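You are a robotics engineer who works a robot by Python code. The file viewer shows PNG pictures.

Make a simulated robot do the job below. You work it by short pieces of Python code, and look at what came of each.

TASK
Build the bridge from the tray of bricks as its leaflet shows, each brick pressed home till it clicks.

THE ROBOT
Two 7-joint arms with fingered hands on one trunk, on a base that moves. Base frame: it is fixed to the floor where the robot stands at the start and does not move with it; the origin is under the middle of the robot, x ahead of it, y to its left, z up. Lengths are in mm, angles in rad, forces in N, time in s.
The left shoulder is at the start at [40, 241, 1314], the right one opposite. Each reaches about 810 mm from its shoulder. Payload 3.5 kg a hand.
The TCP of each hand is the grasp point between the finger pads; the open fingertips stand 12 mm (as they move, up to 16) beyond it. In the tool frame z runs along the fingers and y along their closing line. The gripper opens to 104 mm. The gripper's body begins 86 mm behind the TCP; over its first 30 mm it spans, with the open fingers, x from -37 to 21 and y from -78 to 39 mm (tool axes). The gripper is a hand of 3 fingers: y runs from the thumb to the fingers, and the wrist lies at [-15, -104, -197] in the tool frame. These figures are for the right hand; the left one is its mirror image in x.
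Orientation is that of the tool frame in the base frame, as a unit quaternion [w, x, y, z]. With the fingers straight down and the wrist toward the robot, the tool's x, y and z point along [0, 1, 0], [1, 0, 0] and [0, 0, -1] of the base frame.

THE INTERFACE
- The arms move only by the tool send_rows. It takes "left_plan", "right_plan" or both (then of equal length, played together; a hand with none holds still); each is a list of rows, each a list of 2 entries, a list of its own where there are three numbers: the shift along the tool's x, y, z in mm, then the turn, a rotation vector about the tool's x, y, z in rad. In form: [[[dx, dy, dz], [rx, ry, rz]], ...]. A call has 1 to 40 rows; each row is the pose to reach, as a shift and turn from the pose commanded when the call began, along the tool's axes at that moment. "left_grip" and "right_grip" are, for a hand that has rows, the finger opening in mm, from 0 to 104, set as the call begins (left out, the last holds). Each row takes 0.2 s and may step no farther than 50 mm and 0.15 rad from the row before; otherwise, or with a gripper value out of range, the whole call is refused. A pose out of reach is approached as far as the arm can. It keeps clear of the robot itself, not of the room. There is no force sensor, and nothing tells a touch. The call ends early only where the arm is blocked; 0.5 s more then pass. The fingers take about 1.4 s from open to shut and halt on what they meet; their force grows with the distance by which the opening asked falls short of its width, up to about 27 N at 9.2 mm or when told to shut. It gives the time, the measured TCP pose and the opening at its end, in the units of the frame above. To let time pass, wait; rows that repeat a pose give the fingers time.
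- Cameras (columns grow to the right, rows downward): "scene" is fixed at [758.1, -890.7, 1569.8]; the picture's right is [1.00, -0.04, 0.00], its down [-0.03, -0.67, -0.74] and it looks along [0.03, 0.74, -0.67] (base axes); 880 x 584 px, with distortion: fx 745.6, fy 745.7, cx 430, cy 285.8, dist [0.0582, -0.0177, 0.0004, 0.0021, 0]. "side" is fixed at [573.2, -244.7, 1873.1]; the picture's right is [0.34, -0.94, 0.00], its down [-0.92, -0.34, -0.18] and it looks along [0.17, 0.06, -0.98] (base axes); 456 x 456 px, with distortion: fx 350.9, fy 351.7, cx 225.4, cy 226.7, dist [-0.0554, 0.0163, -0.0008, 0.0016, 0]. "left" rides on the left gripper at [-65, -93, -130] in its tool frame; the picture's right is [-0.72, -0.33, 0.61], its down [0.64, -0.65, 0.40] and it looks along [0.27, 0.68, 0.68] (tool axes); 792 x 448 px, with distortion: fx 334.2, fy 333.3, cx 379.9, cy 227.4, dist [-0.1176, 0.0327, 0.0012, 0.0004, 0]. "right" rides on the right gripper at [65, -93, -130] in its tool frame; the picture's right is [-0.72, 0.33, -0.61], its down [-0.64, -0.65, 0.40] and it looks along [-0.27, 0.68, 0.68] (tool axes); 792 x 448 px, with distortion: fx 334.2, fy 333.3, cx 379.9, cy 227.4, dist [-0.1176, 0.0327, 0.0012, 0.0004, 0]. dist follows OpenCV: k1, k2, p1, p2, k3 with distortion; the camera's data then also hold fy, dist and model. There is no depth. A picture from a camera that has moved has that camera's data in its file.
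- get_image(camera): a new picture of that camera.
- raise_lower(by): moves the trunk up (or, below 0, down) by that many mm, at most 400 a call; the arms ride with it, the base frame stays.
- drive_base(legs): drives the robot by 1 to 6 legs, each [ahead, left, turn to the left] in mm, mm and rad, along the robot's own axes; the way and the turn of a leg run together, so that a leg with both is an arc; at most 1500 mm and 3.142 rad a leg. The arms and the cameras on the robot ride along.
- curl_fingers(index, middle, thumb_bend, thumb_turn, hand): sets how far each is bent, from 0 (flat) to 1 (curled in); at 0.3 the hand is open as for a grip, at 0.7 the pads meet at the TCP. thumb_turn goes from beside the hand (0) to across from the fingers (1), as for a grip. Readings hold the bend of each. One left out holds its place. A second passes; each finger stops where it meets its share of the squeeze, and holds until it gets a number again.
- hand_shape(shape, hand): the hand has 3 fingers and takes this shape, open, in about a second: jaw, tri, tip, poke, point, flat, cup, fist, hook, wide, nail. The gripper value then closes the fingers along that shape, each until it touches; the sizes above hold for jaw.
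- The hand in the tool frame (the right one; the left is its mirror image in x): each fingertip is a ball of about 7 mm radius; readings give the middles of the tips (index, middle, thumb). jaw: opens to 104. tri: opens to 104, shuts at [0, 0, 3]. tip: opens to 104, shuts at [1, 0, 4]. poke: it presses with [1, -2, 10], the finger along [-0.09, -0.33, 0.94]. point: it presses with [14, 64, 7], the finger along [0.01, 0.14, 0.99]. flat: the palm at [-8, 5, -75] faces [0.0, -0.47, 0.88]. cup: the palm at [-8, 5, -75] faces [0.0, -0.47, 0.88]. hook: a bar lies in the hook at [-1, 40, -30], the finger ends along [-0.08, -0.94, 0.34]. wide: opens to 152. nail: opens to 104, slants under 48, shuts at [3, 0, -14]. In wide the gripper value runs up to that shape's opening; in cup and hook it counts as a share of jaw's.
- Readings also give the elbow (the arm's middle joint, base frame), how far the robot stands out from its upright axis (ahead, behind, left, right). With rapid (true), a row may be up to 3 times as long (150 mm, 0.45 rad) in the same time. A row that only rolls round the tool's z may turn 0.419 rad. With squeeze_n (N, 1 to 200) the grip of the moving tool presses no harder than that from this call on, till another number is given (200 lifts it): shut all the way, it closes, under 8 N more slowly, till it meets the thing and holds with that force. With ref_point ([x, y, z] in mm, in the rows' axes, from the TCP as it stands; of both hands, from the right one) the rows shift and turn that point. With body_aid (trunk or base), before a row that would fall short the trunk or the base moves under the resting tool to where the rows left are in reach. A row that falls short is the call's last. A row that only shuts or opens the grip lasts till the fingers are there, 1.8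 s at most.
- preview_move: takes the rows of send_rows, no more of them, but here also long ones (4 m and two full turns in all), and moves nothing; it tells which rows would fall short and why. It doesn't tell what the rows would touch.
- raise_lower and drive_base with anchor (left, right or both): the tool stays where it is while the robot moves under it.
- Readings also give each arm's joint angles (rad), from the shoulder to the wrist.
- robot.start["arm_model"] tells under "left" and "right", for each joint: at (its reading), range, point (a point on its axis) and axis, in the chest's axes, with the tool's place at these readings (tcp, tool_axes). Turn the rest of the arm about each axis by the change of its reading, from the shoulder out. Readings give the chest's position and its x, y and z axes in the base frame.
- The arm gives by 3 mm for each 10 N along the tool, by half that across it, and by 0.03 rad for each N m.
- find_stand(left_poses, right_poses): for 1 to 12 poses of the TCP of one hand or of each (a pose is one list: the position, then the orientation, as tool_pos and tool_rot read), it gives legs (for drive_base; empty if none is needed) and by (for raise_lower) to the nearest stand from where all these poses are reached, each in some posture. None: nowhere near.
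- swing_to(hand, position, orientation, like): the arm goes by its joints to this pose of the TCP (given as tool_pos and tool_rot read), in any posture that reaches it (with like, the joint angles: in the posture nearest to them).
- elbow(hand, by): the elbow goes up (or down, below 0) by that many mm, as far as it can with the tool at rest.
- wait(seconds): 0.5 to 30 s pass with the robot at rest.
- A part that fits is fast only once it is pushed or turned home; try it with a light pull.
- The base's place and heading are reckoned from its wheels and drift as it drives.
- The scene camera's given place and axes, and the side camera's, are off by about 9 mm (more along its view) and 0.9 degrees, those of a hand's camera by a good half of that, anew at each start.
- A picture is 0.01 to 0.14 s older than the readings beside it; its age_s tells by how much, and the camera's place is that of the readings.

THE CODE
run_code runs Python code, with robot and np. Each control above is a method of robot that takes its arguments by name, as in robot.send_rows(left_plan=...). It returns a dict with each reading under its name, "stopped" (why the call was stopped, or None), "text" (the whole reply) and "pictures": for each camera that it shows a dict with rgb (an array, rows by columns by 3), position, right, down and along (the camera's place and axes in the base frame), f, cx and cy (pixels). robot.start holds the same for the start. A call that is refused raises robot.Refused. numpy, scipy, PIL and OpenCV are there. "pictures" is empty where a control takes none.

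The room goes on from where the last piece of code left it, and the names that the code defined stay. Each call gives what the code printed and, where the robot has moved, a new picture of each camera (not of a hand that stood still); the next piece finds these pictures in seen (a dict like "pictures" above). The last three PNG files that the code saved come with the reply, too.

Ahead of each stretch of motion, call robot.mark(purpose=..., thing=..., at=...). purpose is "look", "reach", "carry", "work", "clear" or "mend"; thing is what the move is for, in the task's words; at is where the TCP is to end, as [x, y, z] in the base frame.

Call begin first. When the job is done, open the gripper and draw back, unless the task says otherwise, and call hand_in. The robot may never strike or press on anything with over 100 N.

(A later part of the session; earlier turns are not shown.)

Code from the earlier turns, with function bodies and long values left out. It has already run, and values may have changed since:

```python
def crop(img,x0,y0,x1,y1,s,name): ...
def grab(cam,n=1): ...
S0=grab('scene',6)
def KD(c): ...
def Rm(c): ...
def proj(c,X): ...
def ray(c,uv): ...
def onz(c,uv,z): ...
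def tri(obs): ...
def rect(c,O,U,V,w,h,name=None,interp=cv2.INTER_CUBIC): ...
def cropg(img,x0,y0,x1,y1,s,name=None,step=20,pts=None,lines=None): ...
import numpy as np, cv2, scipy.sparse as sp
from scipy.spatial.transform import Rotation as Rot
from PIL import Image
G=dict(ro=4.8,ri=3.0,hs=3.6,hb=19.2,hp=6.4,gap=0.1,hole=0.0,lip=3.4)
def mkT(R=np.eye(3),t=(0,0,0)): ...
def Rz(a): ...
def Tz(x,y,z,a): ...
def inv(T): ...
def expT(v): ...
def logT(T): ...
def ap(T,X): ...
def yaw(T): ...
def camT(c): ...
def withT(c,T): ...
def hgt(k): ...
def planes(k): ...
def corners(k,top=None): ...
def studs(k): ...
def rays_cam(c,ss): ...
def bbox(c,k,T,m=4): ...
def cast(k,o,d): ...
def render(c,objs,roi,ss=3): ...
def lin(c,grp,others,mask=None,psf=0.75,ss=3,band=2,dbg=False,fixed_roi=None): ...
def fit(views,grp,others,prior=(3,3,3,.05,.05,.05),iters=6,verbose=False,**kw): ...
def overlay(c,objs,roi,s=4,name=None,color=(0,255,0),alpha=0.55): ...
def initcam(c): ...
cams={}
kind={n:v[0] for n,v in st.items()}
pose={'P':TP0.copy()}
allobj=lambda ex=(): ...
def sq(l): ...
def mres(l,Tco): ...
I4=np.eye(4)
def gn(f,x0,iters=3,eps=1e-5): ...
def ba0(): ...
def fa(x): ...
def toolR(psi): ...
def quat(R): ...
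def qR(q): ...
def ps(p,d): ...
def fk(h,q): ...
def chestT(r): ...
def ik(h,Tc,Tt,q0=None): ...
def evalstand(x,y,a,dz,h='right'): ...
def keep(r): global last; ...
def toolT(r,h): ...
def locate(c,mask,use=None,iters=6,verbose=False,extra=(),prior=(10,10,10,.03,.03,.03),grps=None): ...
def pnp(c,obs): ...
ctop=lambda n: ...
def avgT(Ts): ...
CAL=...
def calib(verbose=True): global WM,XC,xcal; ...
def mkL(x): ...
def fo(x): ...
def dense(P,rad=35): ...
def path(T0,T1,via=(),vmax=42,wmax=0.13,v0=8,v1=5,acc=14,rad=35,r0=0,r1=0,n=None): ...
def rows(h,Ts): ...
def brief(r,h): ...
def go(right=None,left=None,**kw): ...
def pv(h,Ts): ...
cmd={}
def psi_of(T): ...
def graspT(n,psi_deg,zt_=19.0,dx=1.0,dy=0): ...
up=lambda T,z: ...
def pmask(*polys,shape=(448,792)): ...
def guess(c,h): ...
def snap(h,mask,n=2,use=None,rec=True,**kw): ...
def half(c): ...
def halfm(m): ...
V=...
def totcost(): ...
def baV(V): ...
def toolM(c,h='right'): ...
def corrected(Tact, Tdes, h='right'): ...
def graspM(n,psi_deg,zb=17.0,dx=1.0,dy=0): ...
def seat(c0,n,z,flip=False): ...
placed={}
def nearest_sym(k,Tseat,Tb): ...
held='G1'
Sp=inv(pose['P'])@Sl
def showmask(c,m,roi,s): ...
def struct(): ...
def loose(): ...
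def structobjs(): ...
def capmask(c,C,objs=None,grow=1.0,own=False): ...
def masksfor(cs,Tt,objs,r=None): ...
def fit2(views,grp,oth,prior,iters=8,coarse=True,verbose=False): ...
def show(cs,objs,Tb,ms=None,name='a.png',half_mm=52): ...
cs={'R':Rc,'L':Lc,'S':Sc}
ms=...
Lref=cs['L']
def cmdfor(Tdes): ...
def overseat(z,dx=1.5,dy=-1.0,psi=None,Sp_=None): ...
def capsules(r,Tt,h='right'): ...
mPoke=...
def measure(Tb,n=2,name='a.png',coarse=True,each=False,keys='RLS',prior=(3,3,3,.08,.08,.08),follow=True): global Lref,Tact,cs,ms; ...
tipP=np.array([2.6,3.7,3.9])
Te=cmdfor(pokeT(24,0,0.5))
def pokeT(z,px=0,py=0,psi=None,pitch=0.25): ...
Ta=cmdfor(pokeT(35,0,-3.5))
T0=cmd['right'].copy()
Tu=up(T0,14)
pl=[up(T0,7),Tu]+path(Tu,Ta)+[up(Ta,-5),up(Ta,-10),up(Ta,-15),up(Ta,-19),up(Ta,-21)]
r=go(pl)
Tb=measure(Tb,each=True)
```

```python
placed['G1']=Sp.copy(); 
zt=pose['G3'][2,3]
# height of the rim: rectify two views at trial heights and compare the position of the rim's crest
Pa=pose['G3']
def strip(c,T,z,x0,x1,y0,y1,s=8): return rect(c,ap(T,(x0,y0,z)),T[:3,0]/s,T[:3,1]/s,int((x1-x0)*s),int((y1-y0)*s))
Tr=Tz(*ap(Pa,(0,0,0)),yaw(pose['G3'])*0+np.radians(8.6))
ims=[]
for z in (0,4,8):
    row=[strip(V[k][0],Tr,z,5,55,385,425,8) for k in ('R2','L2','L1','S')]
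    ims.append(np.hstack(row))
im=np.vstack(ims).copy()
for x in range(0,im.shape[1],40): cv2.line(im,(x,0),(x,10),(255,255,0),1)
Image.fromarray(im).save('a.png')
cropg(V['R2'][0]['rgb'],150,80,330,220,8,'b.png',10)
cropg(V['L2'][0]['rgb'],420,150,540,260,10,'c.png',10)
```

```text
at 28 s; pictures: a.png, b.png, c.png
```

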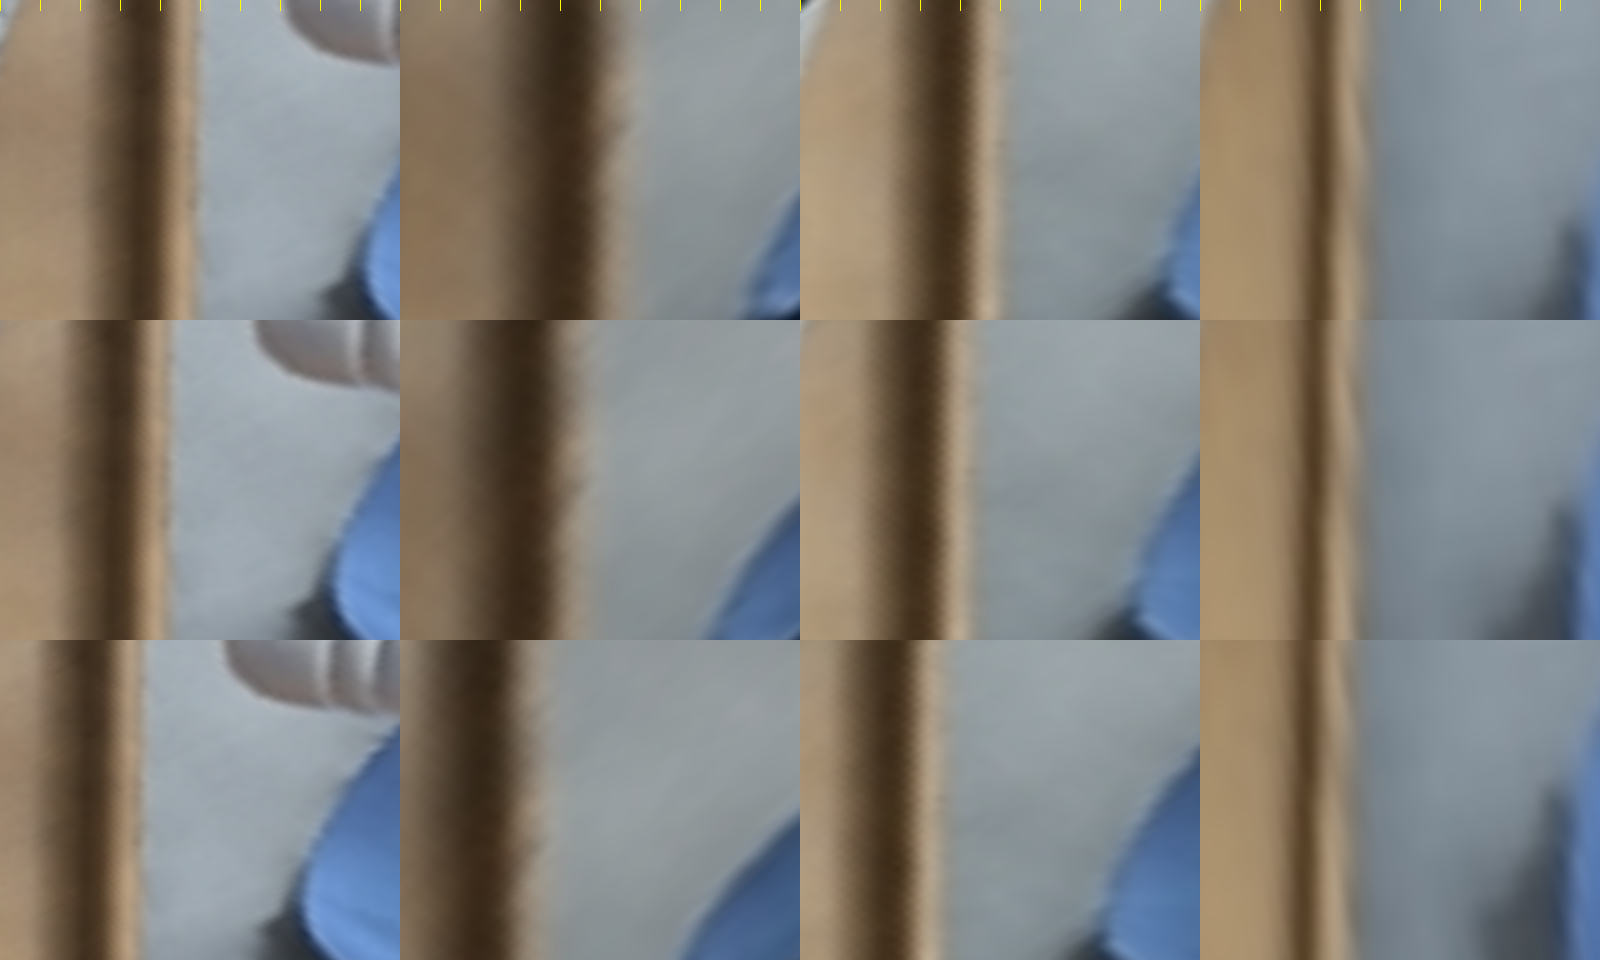

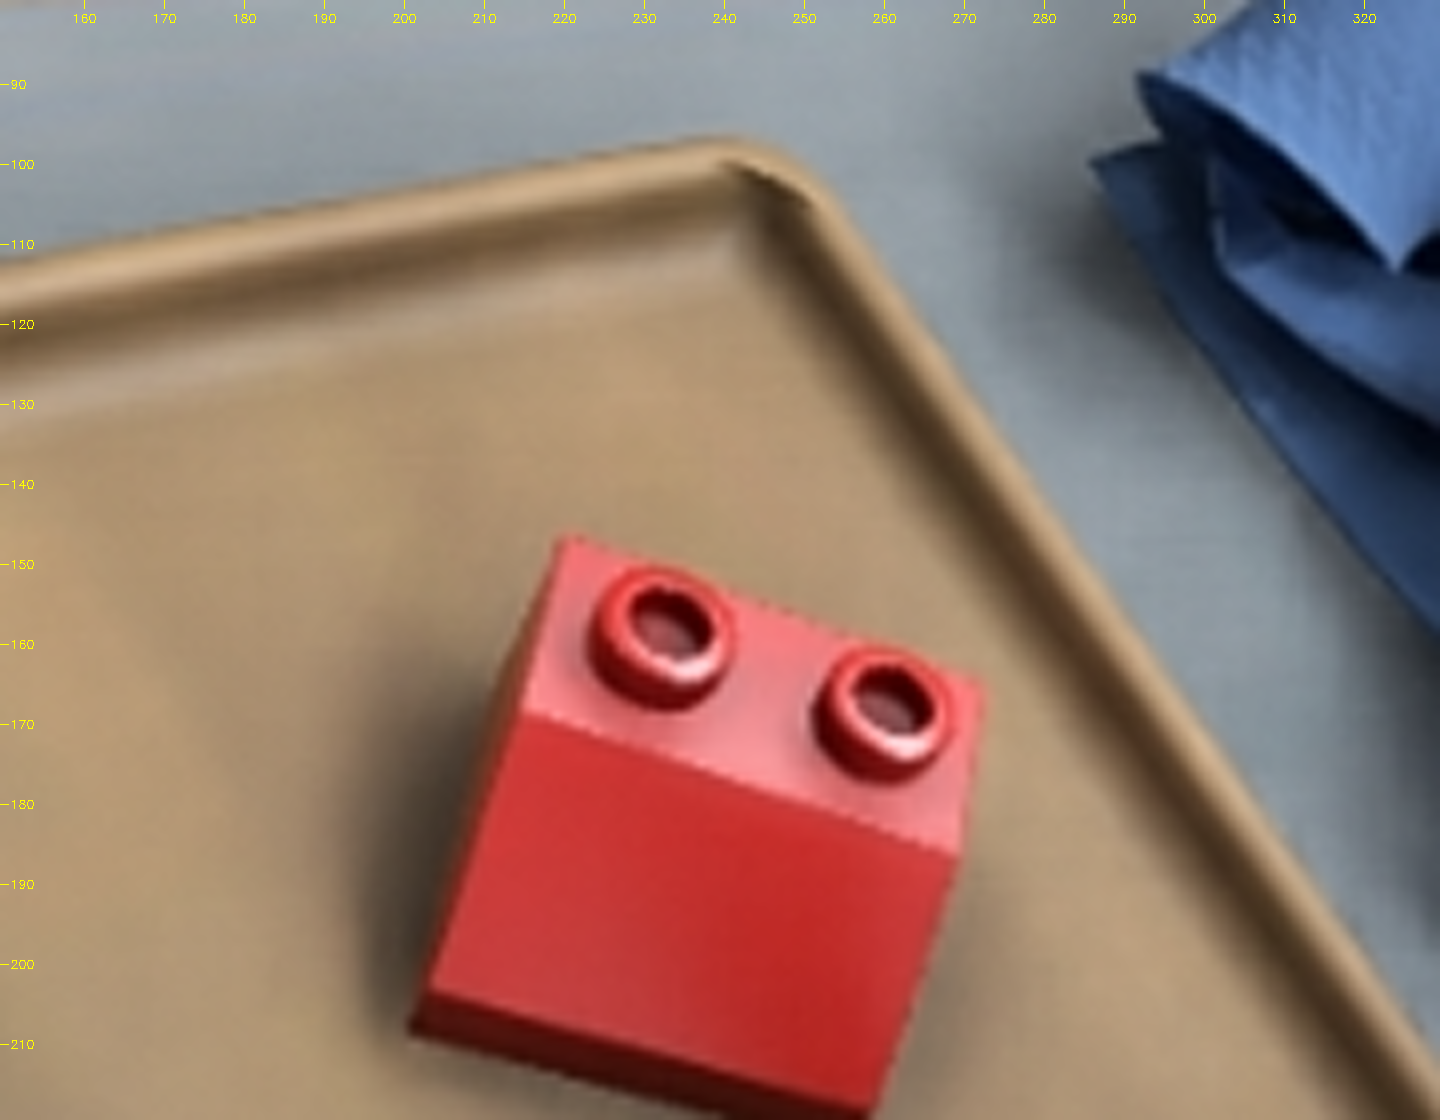

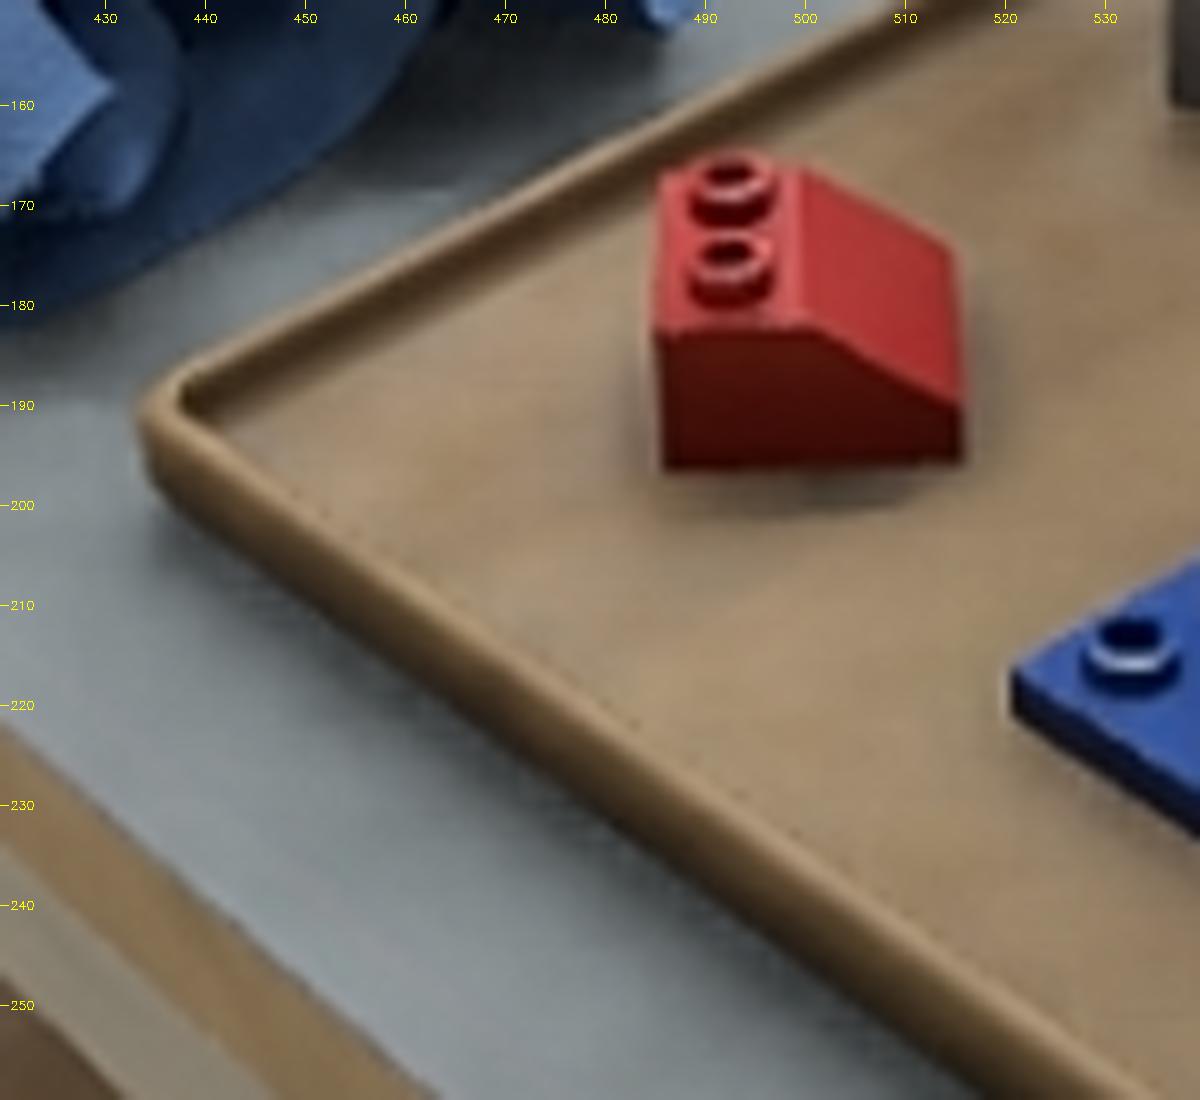

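```python
held=None
Tg=cmdfor(graspM('G2',82,zb=17,dx=1.5)); Th=up(Tg,32)
robot.mark(purpose='reach',thing='grey 2x3 brick',at=Tg[:3,3].round().tolist())
p0=cmd['right'][:3,3]
pl=path(cmd['right'],Th,via=[p0+[0,0,62],Th[:3,3]+[0,0,25]],r0=30,r1=5,v0=10); print(len(pl)); pv('right',pl)
r=go(pl)
r=keep(robot.hand_shape(shape='jaw',hand='right')); brief(r,'right')
```

```text
14
every row is in reach
right fingertips at the last pose, as now bent (base frame): [[674.0, -215.0, 791.0], [684.0, -220.0, 841.0], [669.0, -218.0, 835.0]]
right t 31.4 stop None pos [676.7, -216.3, 794.6] read-cmd(tool) [ 0.7 -0.6 -0.4] [-0.     0.004 -0.002] grip 0.0 tips [[2.0, -1.3, 1.9], [-9.6, -2.4, -47.7], [5.5, -2.7, -40.9]] q [0.682, 1.278, -1.025, 1.82, 1.778, -0.764, -1.03]
right t 32.3 stop None pos [676.9, -216.2, 794.7] read-cmd(tool) [ 0.5 -0.5 -0.5] [ 0.002  0.004 -0.002] grip 95.2 tips [[4.9, 54.2, 3.8], [-11.6, 51.3, 4.5], [-0.3, -56.7, 3.5]] q [0.682, 1.278, -1.025, 1.822, 1.775, -0.764, -1.026]
at 32 s; pictures: scene, right, side
```

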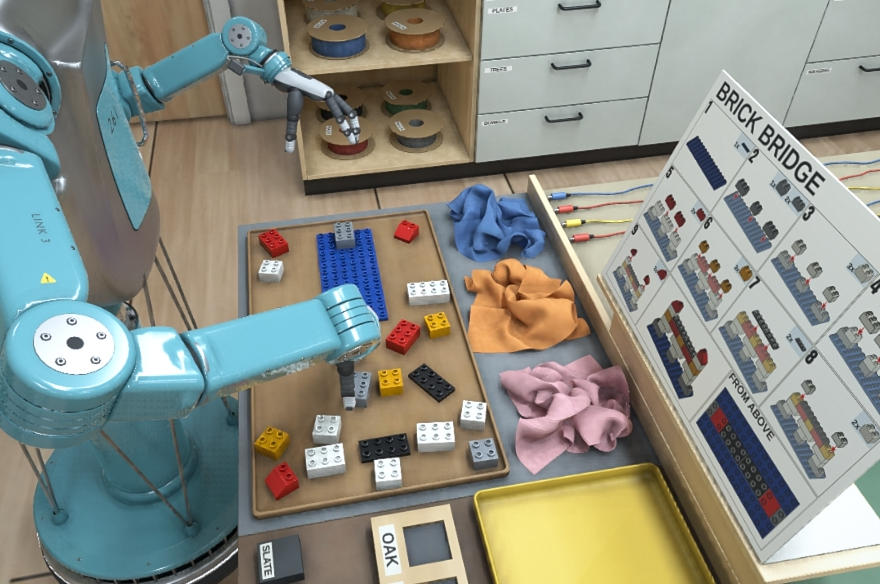

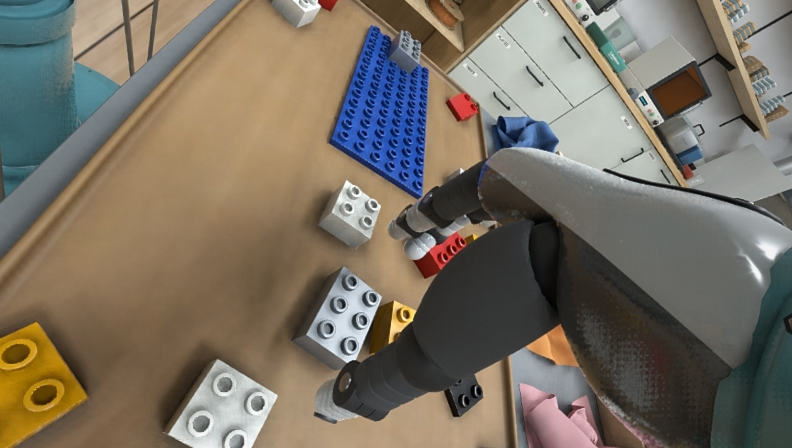

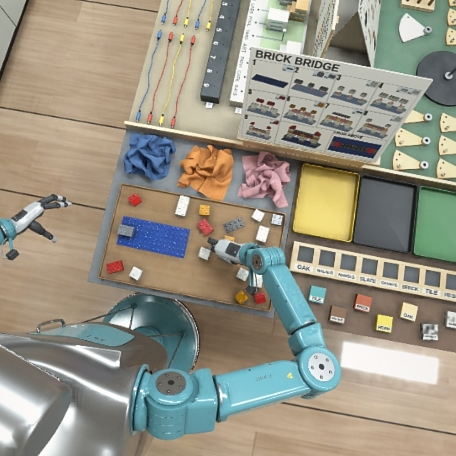

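```python
Sc=withT(grab('scene',2),camT(cams['S'])); R_=grab('right',2); Lc=withT(grab('left',2),camT(Lref))
old={n:pose[n].copy() for n in pose}
cropg(Sc['rgb'],300,270,480,420,7,'a.png'); cropg(Lc['rgb'],560,20,792,200,6,'b.png')
X=onz(Sc,[(403,332)],zt+21)[0]; print(X,pose['R2'][:3,3])
pose['R2']=Tz(X[0],X[1],zt,yaw(pose['R2']))
Rc=guess(R_,'right'); cs={'R':Rc,'L':Lc,'S':Sc}; ms=masksfor(cs,toolM(Rc),structobjs()+loose())
Rc,_=locate(half(Rc),halfm(ms['R']),use=['W2','G2','W5','Y3','P'],iters=8); Rc=withT(R_,camT(Rc))
Rc,_=locate(Rc,ms['R'],use=['W2','G2','W5','Y3','P'],extra=structobjs()[1:],iters=8,verbose=True)
for n in pose:
    if n=='P': continue
    T,Ls,C=fit2([(Sc,ms['S'])],(pose[n],[(kind[n],I4)]),structobjs()+[(kind[m],pose[m]) for m in pose if m not in ('P',n)],prior=(3,3,.002,1e-5,1e-5,.1),coarse=(n=='R2'))
    d=logT(inv(old[n])@T); print(n,(T[:3,3]-old[n][:3,3]).round(1),d[5].round(3),round(Ls[0]['cost'],2) if Ls[0] else None)
    if n=='R2': pose[n]=T
overlay(Rc,structobjs()+loose(),(150,0,520,448),3,'c.png');
```

```text
[ 737.06557258 -126.5279589   763.88701718] [ 707.70162589 -127.88925298  742.85026432]
[-0.032  0.132  0.057  0.001 -0.    -0.   ] 0.58 5
[-0.002  0.035  0.01   0.    -0.    -0.   ] 0.581 5
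[-0.003  0.018  0.006  0.    -0.    -0.   ] 0.584 5
R1 [-1.3 -1.4  0. ] -0.005 0.28
W1 [-1.1 -1.1  0. ] -0.004 0.4
S1 [-1.7  0.9 -0. ] -0.025 0.31
V4 [-1.3 -0.8 -0. ] 0.005 0.51
Y1 [-1.3 -0.8 -0. ] -0.003 0.32
R2 [28.7  2.6  0. ] -0.067 0.23
W2 [0. 0. 0.] 0.0 None
G2 [-0.9 -0.7  0. ] -0.002 0.27
Y2 [-1.  -0.8  0. ] -0.004 0.32
K1 [-1.2 -0.7 -0. ] -0.006 0.24
W3 [-1.  -0.5 -0. ] 0.01 0.44
V1 [-0.9 -0.6  0. ] 0.003 0.4
G3 [-1.  -0.8  0. ] -0.003 0.34
K2 [-0.7 -0.5  0. ] 0.002 0.23
W4 [-0.7 -0.6  0. ] 0.004 0.49
W5 [-0.4 -1.   0. ] 0.017 0.56
V2 [-0.4 -0.7  0. ] 0.003 0.48
Y3 [-0.4 -1.2  0. ] 0.006 0.24
S2 [-0.4 -0.8  0. ] -0.036 0.19
at 35 s; pictures: a.png, b.png, c.png
```

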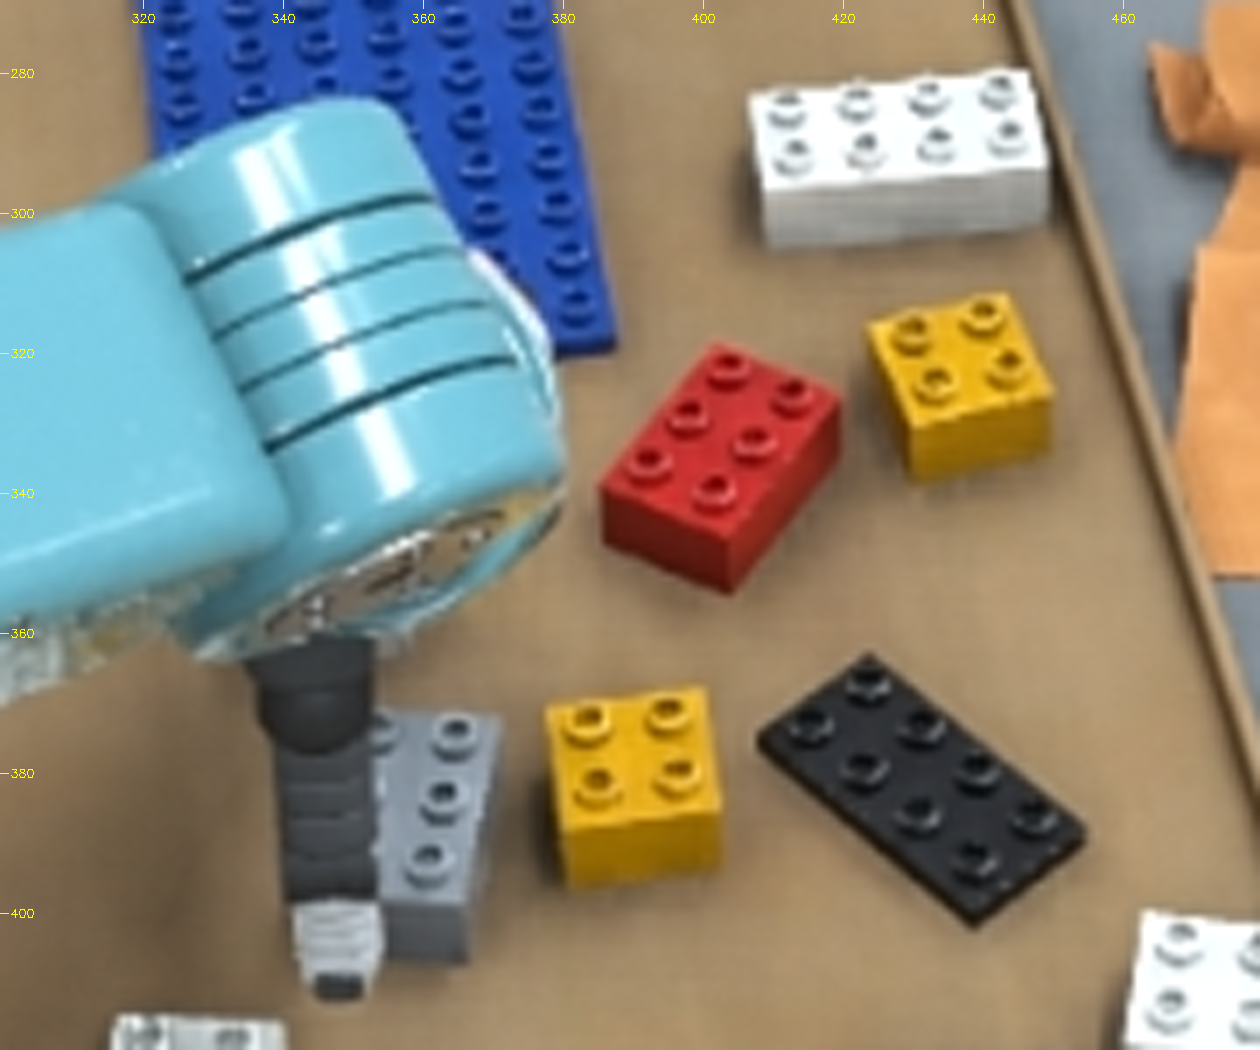

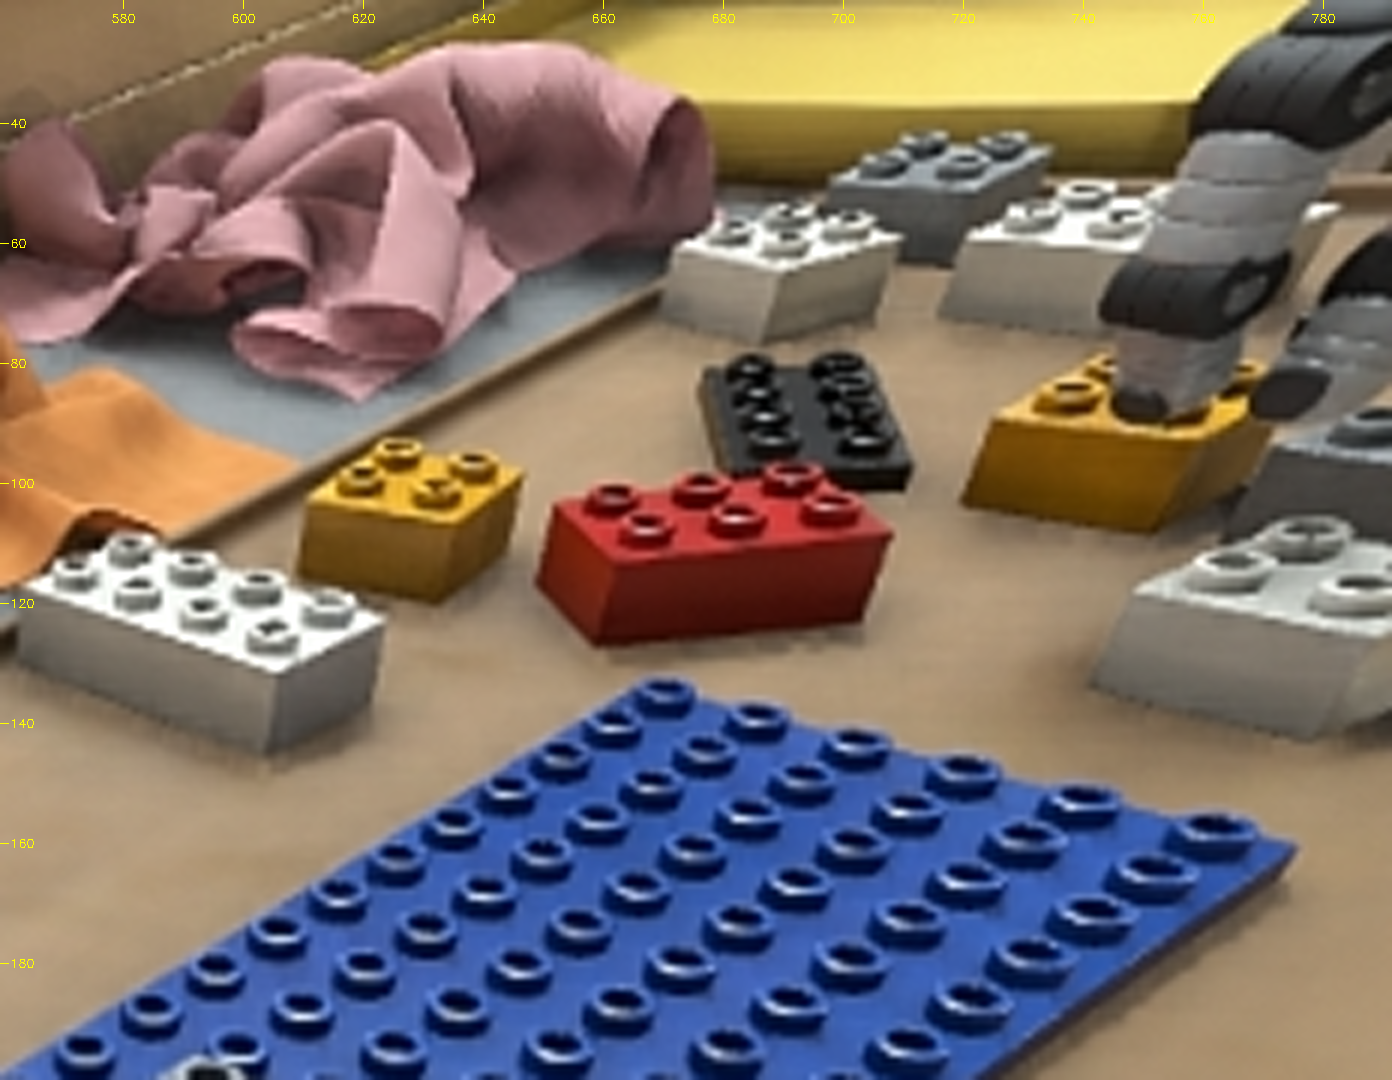

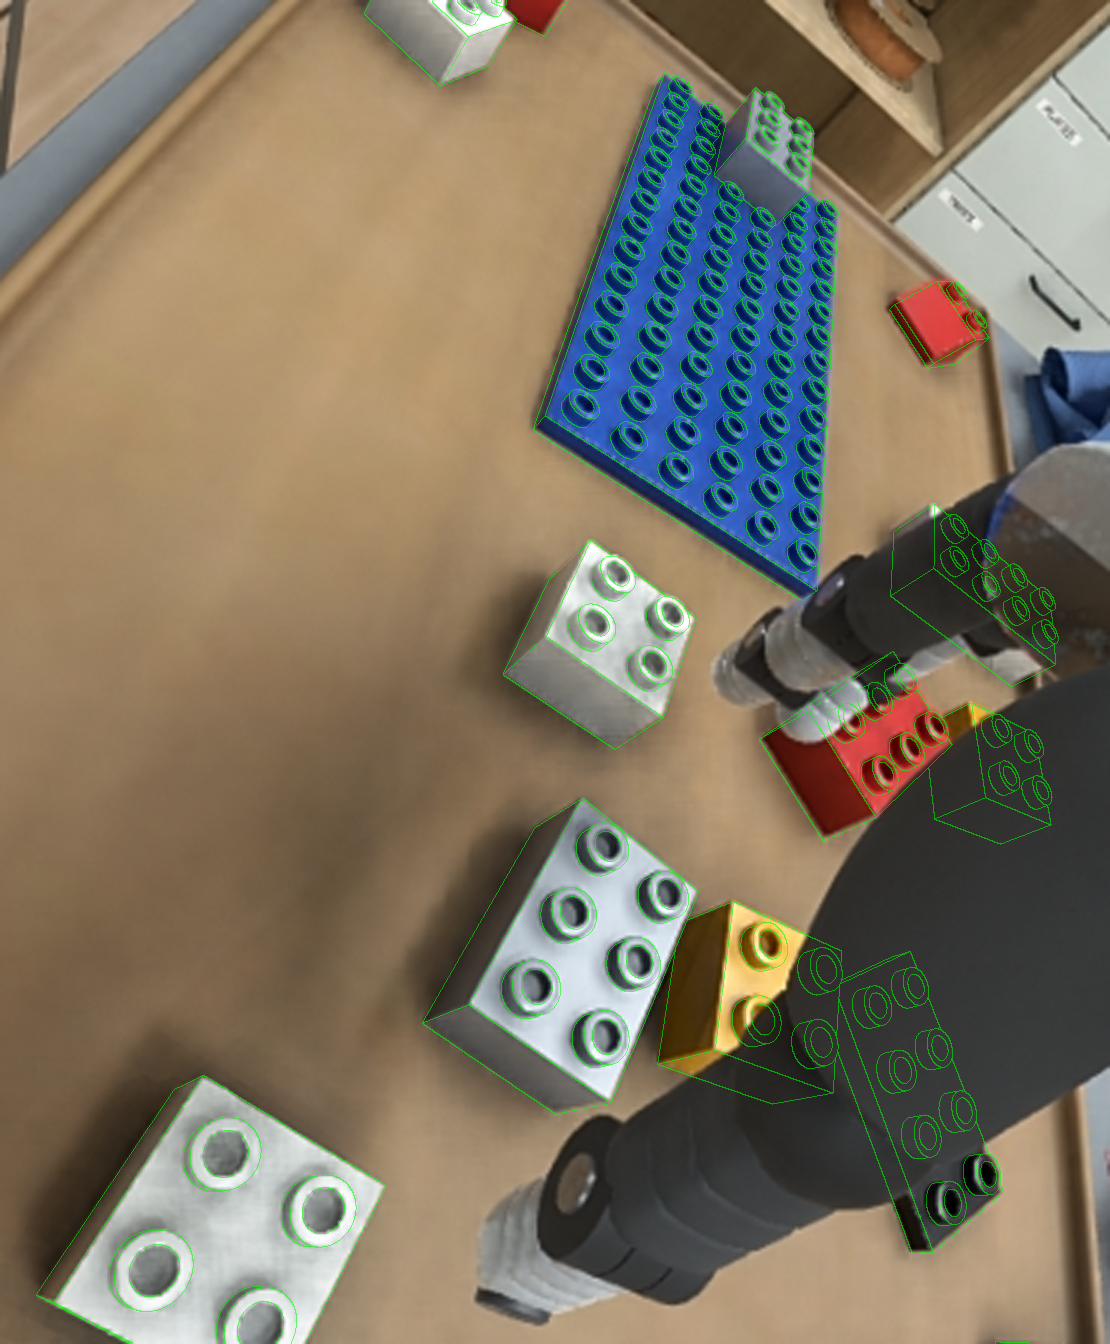

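```python
def shift(A,B,roi):
    x0,y0,x1,y1=roi; f=lambda c:cv2.cvtColor(c['rgb'][y0:y1,x0:x1],cv2.COLOR_RGB2GRAY).astype(np.float32)
    W_=np.eye(2,3,dtype=np.float32); cv2.findTransformECC(f(A),f(B),W_,cv2.MOTION_TRANSLATION,(3,100,1e-6),None,3); return W_[:,2].round(2)
for nm,roi in (('cloth',(455,185,560,350)),('pink',(515,350,640,470)),('oak',(360,510,480,584)),('leaflet',(680,150,860,450)),('shelf',(310,20,450,160)),('tray corner',(495,455,515,485)),('tray corner2',(244,495,270,525)),('tray far',(405,203,440,218))):
    print(nm,shift(S0,Sc,roi))
G['lip']=5.3
def refit(n,views,coarse=False,prior=(3,3,.002,1e-5,1e-5,.1)):
    T,Ls,C=fit2(views,(pose[n],[(kind[n],I4)]),structobjs()+[(kind[m],pose[m]) for m in pose if m not in ('P',n)],prior=prior,coarse=coarse)
    d=T[:3,3]-pose[n][:3,3]; a=logT(inv(pose[n])@T)[5]; pose[n]=T; return d[:2].round(1).tolist(),round(a,3),[round(l['cost'],2) for l in Ls if l]
```

```text
cloth [-0.04 -0.03]
pink [0.   0.01]
oak [0.02 0.01]
leaflet [ 0.01 -0.  ]
shelf [0.63 0.05]
tray corner [-0.43  0.22]
tray corner2 [-0.33  0.76]
tray far [-0.91  0.29]
at 35 s; pictures: none, as the robot has not moved
```

```python
Sh=mkT(t=(700,-130,0))@Tz(-0.95,-0.8,0,0.0022)@mkT(t=(-700,130,0))
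for n in pose:
    if n not in ('P','R2'): pose[n]=Sh@pose[n]
Tp,Ls,_=fit2([(Sc,ms['S'])],struct(),loose(),prior=(5,5,.002,1e-5,1e-5,.05),coarse=False); print(logT(inv(pose['P'])@Tp).round(3)); pose['P']=Tp
for it in range(2):
    Rc,_=locate(Rc,ms['R'],use=['W2','G2','W5','Y3','P','R2'],extra=structobjs()[1:],iters=5)
    Lc,_=locate(Lc,ms['L'],use=['P','R1','V4','Y1','R2','S1','W2'],extra=structobjs()[1:],iters=5)
    print({n:refit(n,[(Sc,ms['S']),(Rc,ms['R']),(Lc,ms['L'])]) for n in pose if n!='P'})
Lref=Lc
CAL.append(('right',1,toolT(last,'right'),camT(R_),camT(Rc))); calib()
Tact=toolM(Rc); OFF=inv(cmd['right'])@WM@Tact; print(logT(OFF).round(3)); print((inv(Tact)@pose['G2']).round(3))
```

```text
[ 0.122  0.142 -0.     0.     0.     0.001]
{'R1': ([-0.0, 0.0], np.float64(0.0), [0.28, 0.22, 0.56]), 'W1': ([-0.0, -0.0], np.float64(-0.004), [0.4, 0.48, 0.45]), 'S1': ([-0.4, 0.0], np.float64(0.002), [0.28, 0.5, 0.49]), 'V4': ([-0.2, -0.1], np.float64(-0.003), [0.5, 0.8]), 'Y1': ([-0.3, 0.0], np.float64(-0.002), [0.31, 0.72]), 'R2': ([-0.0, 0.2], np.float64(-0.004), [0.24, 0.45, 0.49]), 'W2': ([-0.0, 0.1], np.float64(-0.001), [0.59, 0.72]), 'G2': ([-0.0, 0.0], np.float64(-0.001), [0.28, 0.72, 0.31]), 'Y2': ([-0.2, -0.1], np.float64(-0.003), [0.32, 0.48, 0.77]), 'K1': ([-0.3, 0.0], np.float64(-0.01), [0.24, 0.51]), 'W3': ([-0.4, 0.1], np.float64(0.007), [0.44, 0.05, 0.83]), 'V1': ([-0.3, 0.1], np.float64(0.002), [0.4, 0.99]), 'G3': ([-0.5, -0.2], np.float64(-0.007), [0.34, 0.73]), 'K2': ([-0.1, 0.3], np.float64(0.001), [0.23]), 'W4': ([-0.2, 0.2], np.float64(0.002), [0.5]), 'W5': ([0.0, -0.0], np.float64(-0.001), [0.54, 0.65]), 'V2': ([0.1, 0.3], np.float64(0.0), [0.48]), 'Y3': ([-0.0, 0.1], np.float64(-0.007), [0.25, 0.48]), 'S2': ([0.1, 0.2], np.float64(-0.032), [0.18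])}
{'R1': ([0.0, -0.0], np.float64(-0.0), [0.28, 0.23, 0.57]), 'W1': ([-0.0, 0.0], np.float64(-0.001), [0.4, 0.48, 0.45]), 'S1': ([-0.0, -0.0], np.float64(0.001), [0.28, 0.5, 0.48]), 'V4': ([-0.1, 0.0], np.float64(-0.0), [0.51, 0.8]), 'Y1': ([-0.0, -0.0], np.float64(0.001), [0.31, 0.72]), 'R2': ([-0.0, 0.0], np.float64(0.001), [0.24, 0.45, 0.49]), 'W2': ([-0.0, 0.0], np.float64(0.0), [0.59, 0.72]), 'G2': ([0.0, 0.0], np.float64(-0.0), [0.28, 0.72, 0.34]), 'Y2': ([0.0, 0.0], np.float64(-0.001), [0.32, 0.49, 0.77]), 'K1': ([-0.0, 0.0], np.float64(0.0), [0.24, 0.51]), 'W3': ([0.0, -0.0], np.float64(0.0), [0.44, 0.05, 0.83]), 'V1': ([-0.0, 0.0], np.float64(-0.0), [0.4, 0.99]), 'G3': ([-0.0, -0.0], np.float64(-0.0), [0.34, 0.72]), 'K2': ([0.0, -0.0], np.float64(0.0), [0.23]), 'W4': ([0.0, 0.0], np.float64(-0.0), [0.5]), 'W5': ([0.0, -0.0], np.float64(-0.0), [0.54, 0.65]), 'V2': ([0.0, -0.0], np.float64(-0.0), [0.48]), 'Y3': ([-0.0, -0.0], np.float64(0.0), [0.25, 0.48]), 'S2': ([0.0, 0.0], np.float64(-0.0), [0.18])}
cal [-0.5362 -1.5868  2.6781  0.0028 -0.012   0.0029 -4.0538 -1.6999 -7.2584 -0.0012 -0.0042 -0.0013  0.6831  2.5334  3.2064  0.004   1.7721  3.9671  0.0097
  0.0008 -0.0017] 
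sd [0.395 0.411 0.533 0.001 0.001 0.001 0.615 0.583 0.676 0.001 0.001 0.001 0.612 0.627 0.548 0.002 0.388 0.363 0.001 0.001 0.001] 
rms 0.8 [ 2.  -1.2 -0.3  1.2 -0.4  0.   1.4 -0.6 -0.1  0.7]
[ 0.406 -1.597  0.264  0.001  0.003 -0.002]
[[ 0.002  1.     0.001 -0.134]
 [ 1.    -0.002  0.002 -1.459]
 [ 0.002  0.001 -1.    47.989]
 [ 0.     0.     0.     1.   ]]
at 35 s; pictures: none, as the robot has not moved
```

```python
T1=cmdfor(graspM('G2',82,zb=17,dx=1.5)); T0=cmd['right']
mid=mkT(T1[:3,:3],T1[:3,3]+[0,0,27])
r=go([mkT(T0[:3,:3],(T0[:3,3]+mid[:3,3])/2),mid]+path(mid,T1,v0=5,v1=4),right_grip=60)
r=go([cmd['right']],right_grip=0,squeeze_n=6); print(r['right_bend'])
Rc=guess(grab('right',2),'right')
cropg(Rc['rgb'],290,190,470,400,5,'a.png',pts=proj(withT(Rc,XC['right']),last['right_fingertips']),step=10);
```

```text
right t 38.1 stop None pos [673.9, -217.1, 764.9] read-cmd(tool) [ 2.  -0.4 -1.7] [-0.     0.004 -0.   ] grip 60.2 tips [[5.6, 38.4, 3.9], [-11.1, 36.8, 4.3], [0.1, -37.2, 3.0]] q [0.639, 1.229, -1.038, 1.756, 1.772, -0.726, -1.086]
right t 39.5 stop None pos [673.8, -214.7, 764.7] read-cmd(tool) [ 2.4  2.  -1.5] [-0.006  0.003  0.   ] grip 37.6 tips [[6.2, 24.1, 4.5], [-11.1, 25.1, 3.7], [0.7, -29.9, 3.1]] q [0.641, 1.229, -1.037, 1.758, 1.773, -0.726, -1.084]
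[0.56, 0.56, 0.53, 1.0]
at 40 s; pictures: scene, right, side, a.png
```

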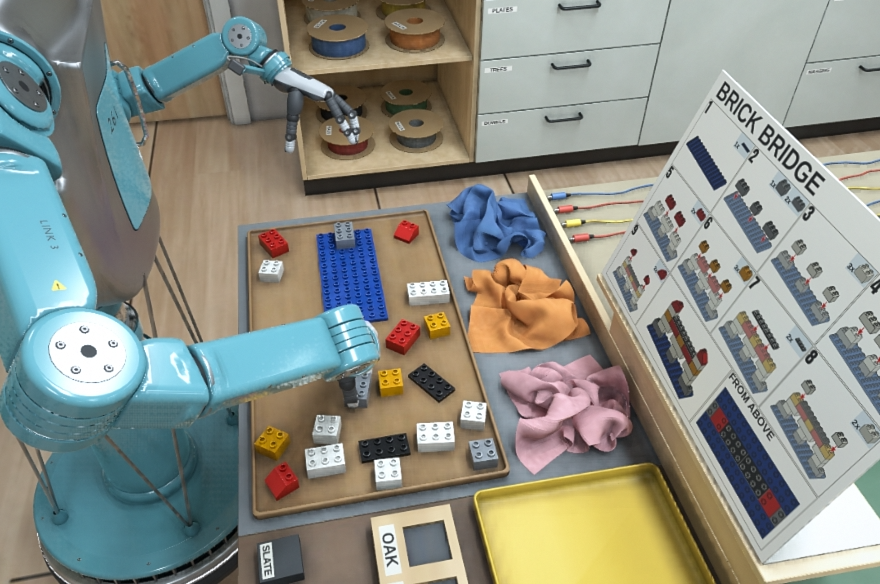

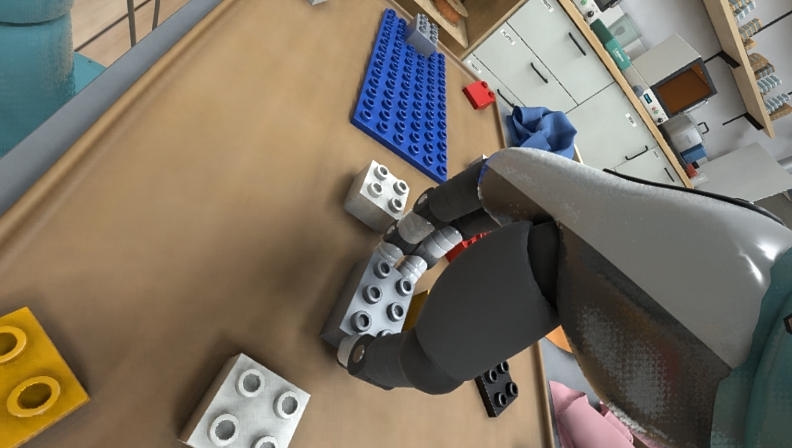

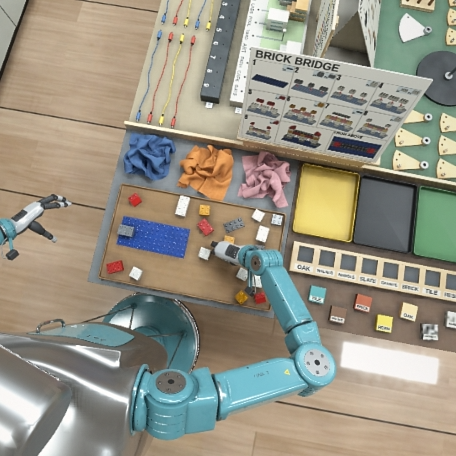

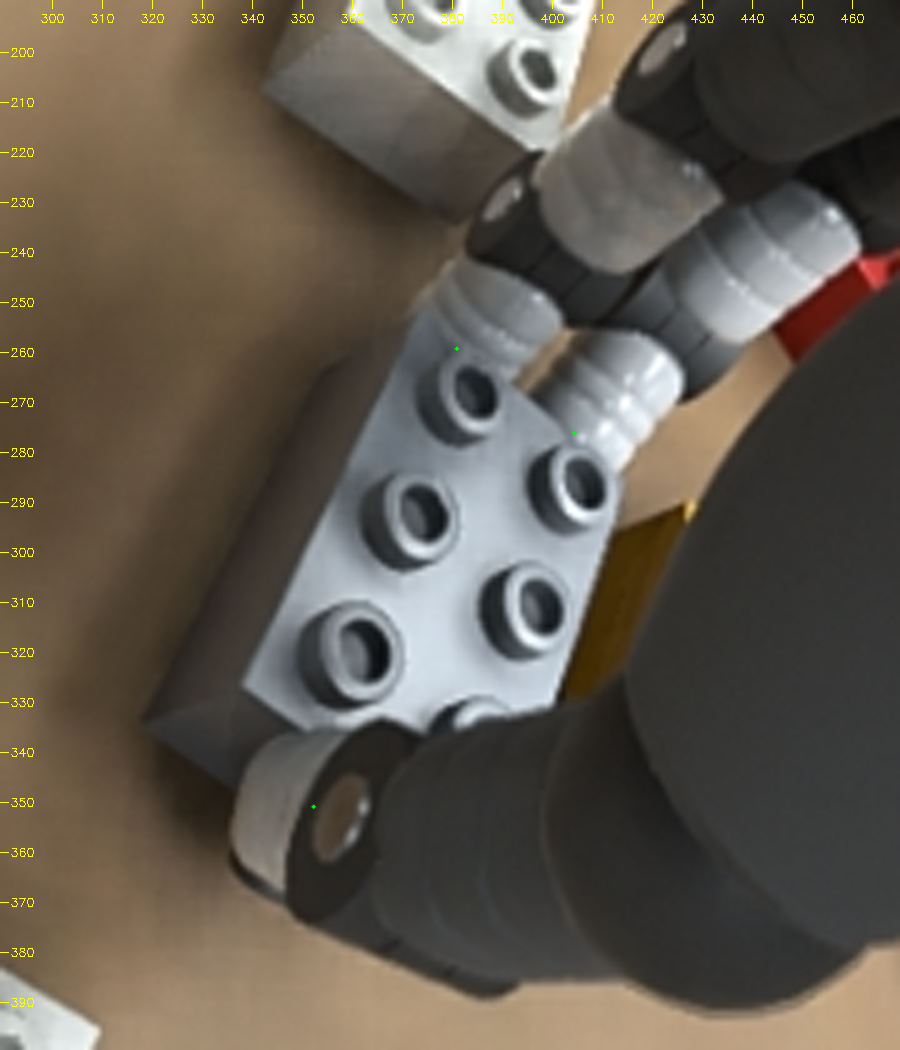

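```python
def inhand(n,use,name='a.png'):
    """just after closing: brick pose in the tool, from the hand camera and the scene camera"""
    global cs,Tact
    R_=grab('right',2); cs={'R':guess(R_,'right'),'S':withT(grab('scene',2),camT(cams['S']))}
    ms=masksfor(cs,toolM(cs['R']),structobjs()+loose())
    c2,_=locate(half(cs['R']),halfm(ms['R']),use=use,extra=structobjs()[1:],iters=8,prior=(2,2,2,.005,.005,.005))
    cs['R'],_=locate(withT(R_,camT(c2)),ms['R'],use=use,extra=structobjs()[1:],iters=5,prior=(2,2,2,.005,.005,.005))
    Tact=toolM(cs['R']); Tb=pose[n]; oth=structobjs()+[(kind[m],pose[m]) for m in pose if m not in ('P',n)]
    for it in range(2):
        ms=masksfor(cs,Tact,oth+[(kind[n],Tb)])
        Tb,Ls,C=fit2([(cs[k],ms[k]) for k in cs],(Tb,[(kind[n],I4)]),oth,prior=(2,2,1,.04,.04,.05),coarse=it==0)
    Ti=inv(Tact)@Tb; d=logT(inv(cmd['right'])@WM@Tact); print('actual-cmd',d.round(3),'brick moved',logT(inv(pose[n])@Tb).round(3))
    print('brick in tool',Ti[:3,3].round(2),'up',Ti[:3,2].round(3),'yaw',round(((yaw(Ti)+np.pi/4)%(np.pi/2))-np.pi/4,3),[round(l['cost'],2) for l in Ls if l])
    show(cs,oth+[(kind[n],Tb)],Tb,None,name); return Tb,Ti
Tb,Tin=inhand('G2',['W2','W5','Y3','P'])
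```

```text
actual-cmd [ 1.506 -0.168 -1.933 -0.005  0.003 -0.001] brick moved [-0.325  0.57   0.478  0.01   0.001  0.009]
brick in tool [-2.04 -1.86 18.71] up [-0.01   0.007 -1.   ] yaw -0.011 [0.82, 0.24]
at 40 s; pictures: a.png
```

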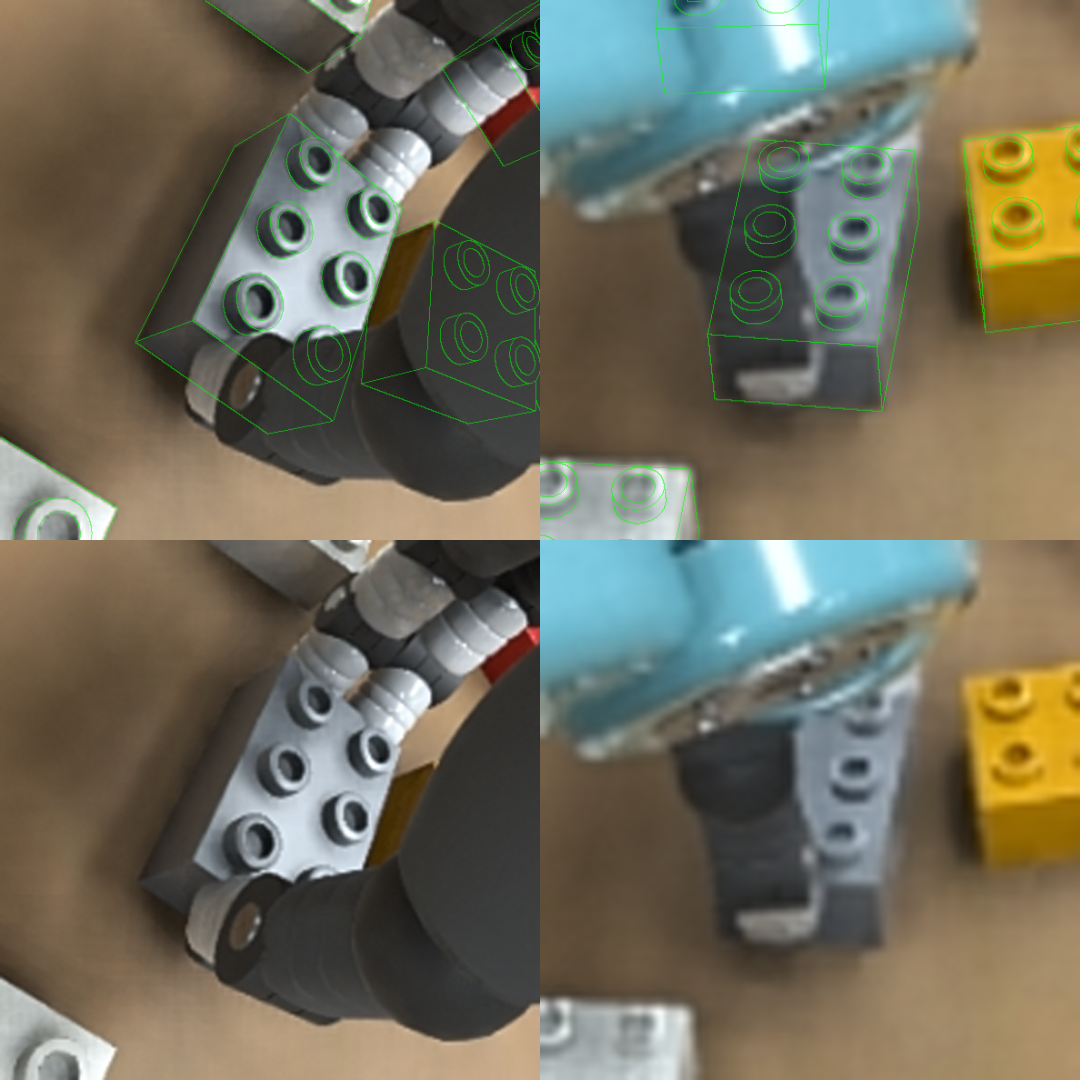

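```python
def carry(n,Sp_,thing,psi,lift=40,hover=7.5,extra_via=(),over=22,**kw):
    global held,Sp,Tb
    held=n; pose.pop(n,None)
    Tb_want=mkT(toolR(np.radians(psi)))@Tin
    Sl=nearest_sym(kind[n],pose['P']@Sp_,Tb_want); Sp=inv(pose['P'])@Sl
    T1=cmdfor(up(Sl,hover)@inv(Tin)); p0=cmd['right'][:3,3]
    robot.mark(purpose='carry',thing=thing,at=up(T1,3-hover)[:3,3].round().tolist())
    pl=path(cmd['right'],T1,via=[p0+[0,0,lift],*extra_via,T1[:3,3]+[0,0,over]],r0=18,r1=8,**kw)
    print('psi',np.degrees(psi_of(T1)).round(1),'rows',len(pl))
    r=go(pl); Tb=up(Sl,hover); return r
OFF=mkT(Rot.from_rotvec([-0.001,0.003,-0.002]).as_matrix(),(0.9,-1.2,-1.0))
r=carry('G2',seat(0,3,0),'grey 2x3 brick',98,lift=52,over=32)
Tb=measure(Tb,each=True)
```

```text
psi 98.2 rows 8
right t 42.1 stop None pos [661.0, -56.3, 777.4] read-cmd(tool) [1.4 0.9 0.4] [-0.     0.004  0.003] grip 34.3 tips [[4.7, 22.9, 4.1], [-11.0, 23.2, 4.4], [0.1, -28.5, 3.0]] q [0.85, 0.841, -1.147, 1.773, 1.442, -0.927, -0.817]
plate moved [-0.1  -0.01] -0.0007 cost 0.24
actual-cmd (tool) [ 1.35 -0.37  0.02] [0.0028 0.0048 0.0034]
brick vs seat [ 1.   -0.44  5.59] [-0.018 -0.005  0.003] sd [0.09 0.08 0.08] cost [0.46, 0.29, 0.34]
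brick in tool [-2.88 -1.72 19.6 ] up [ 0.01  -0.001 -1.   ] yaw -0.019
   R [ 0.912 -0.379  5.627 -0.017 -0.002  0.002]
   L [ 0.909 -0.577  5.625 -0.027 -0.03   0.007]
   S [ 1.09  -0.229  5.532 -0.005  0.003  0.014]
at 42 s; pictures: scene, right, side, a.png
```

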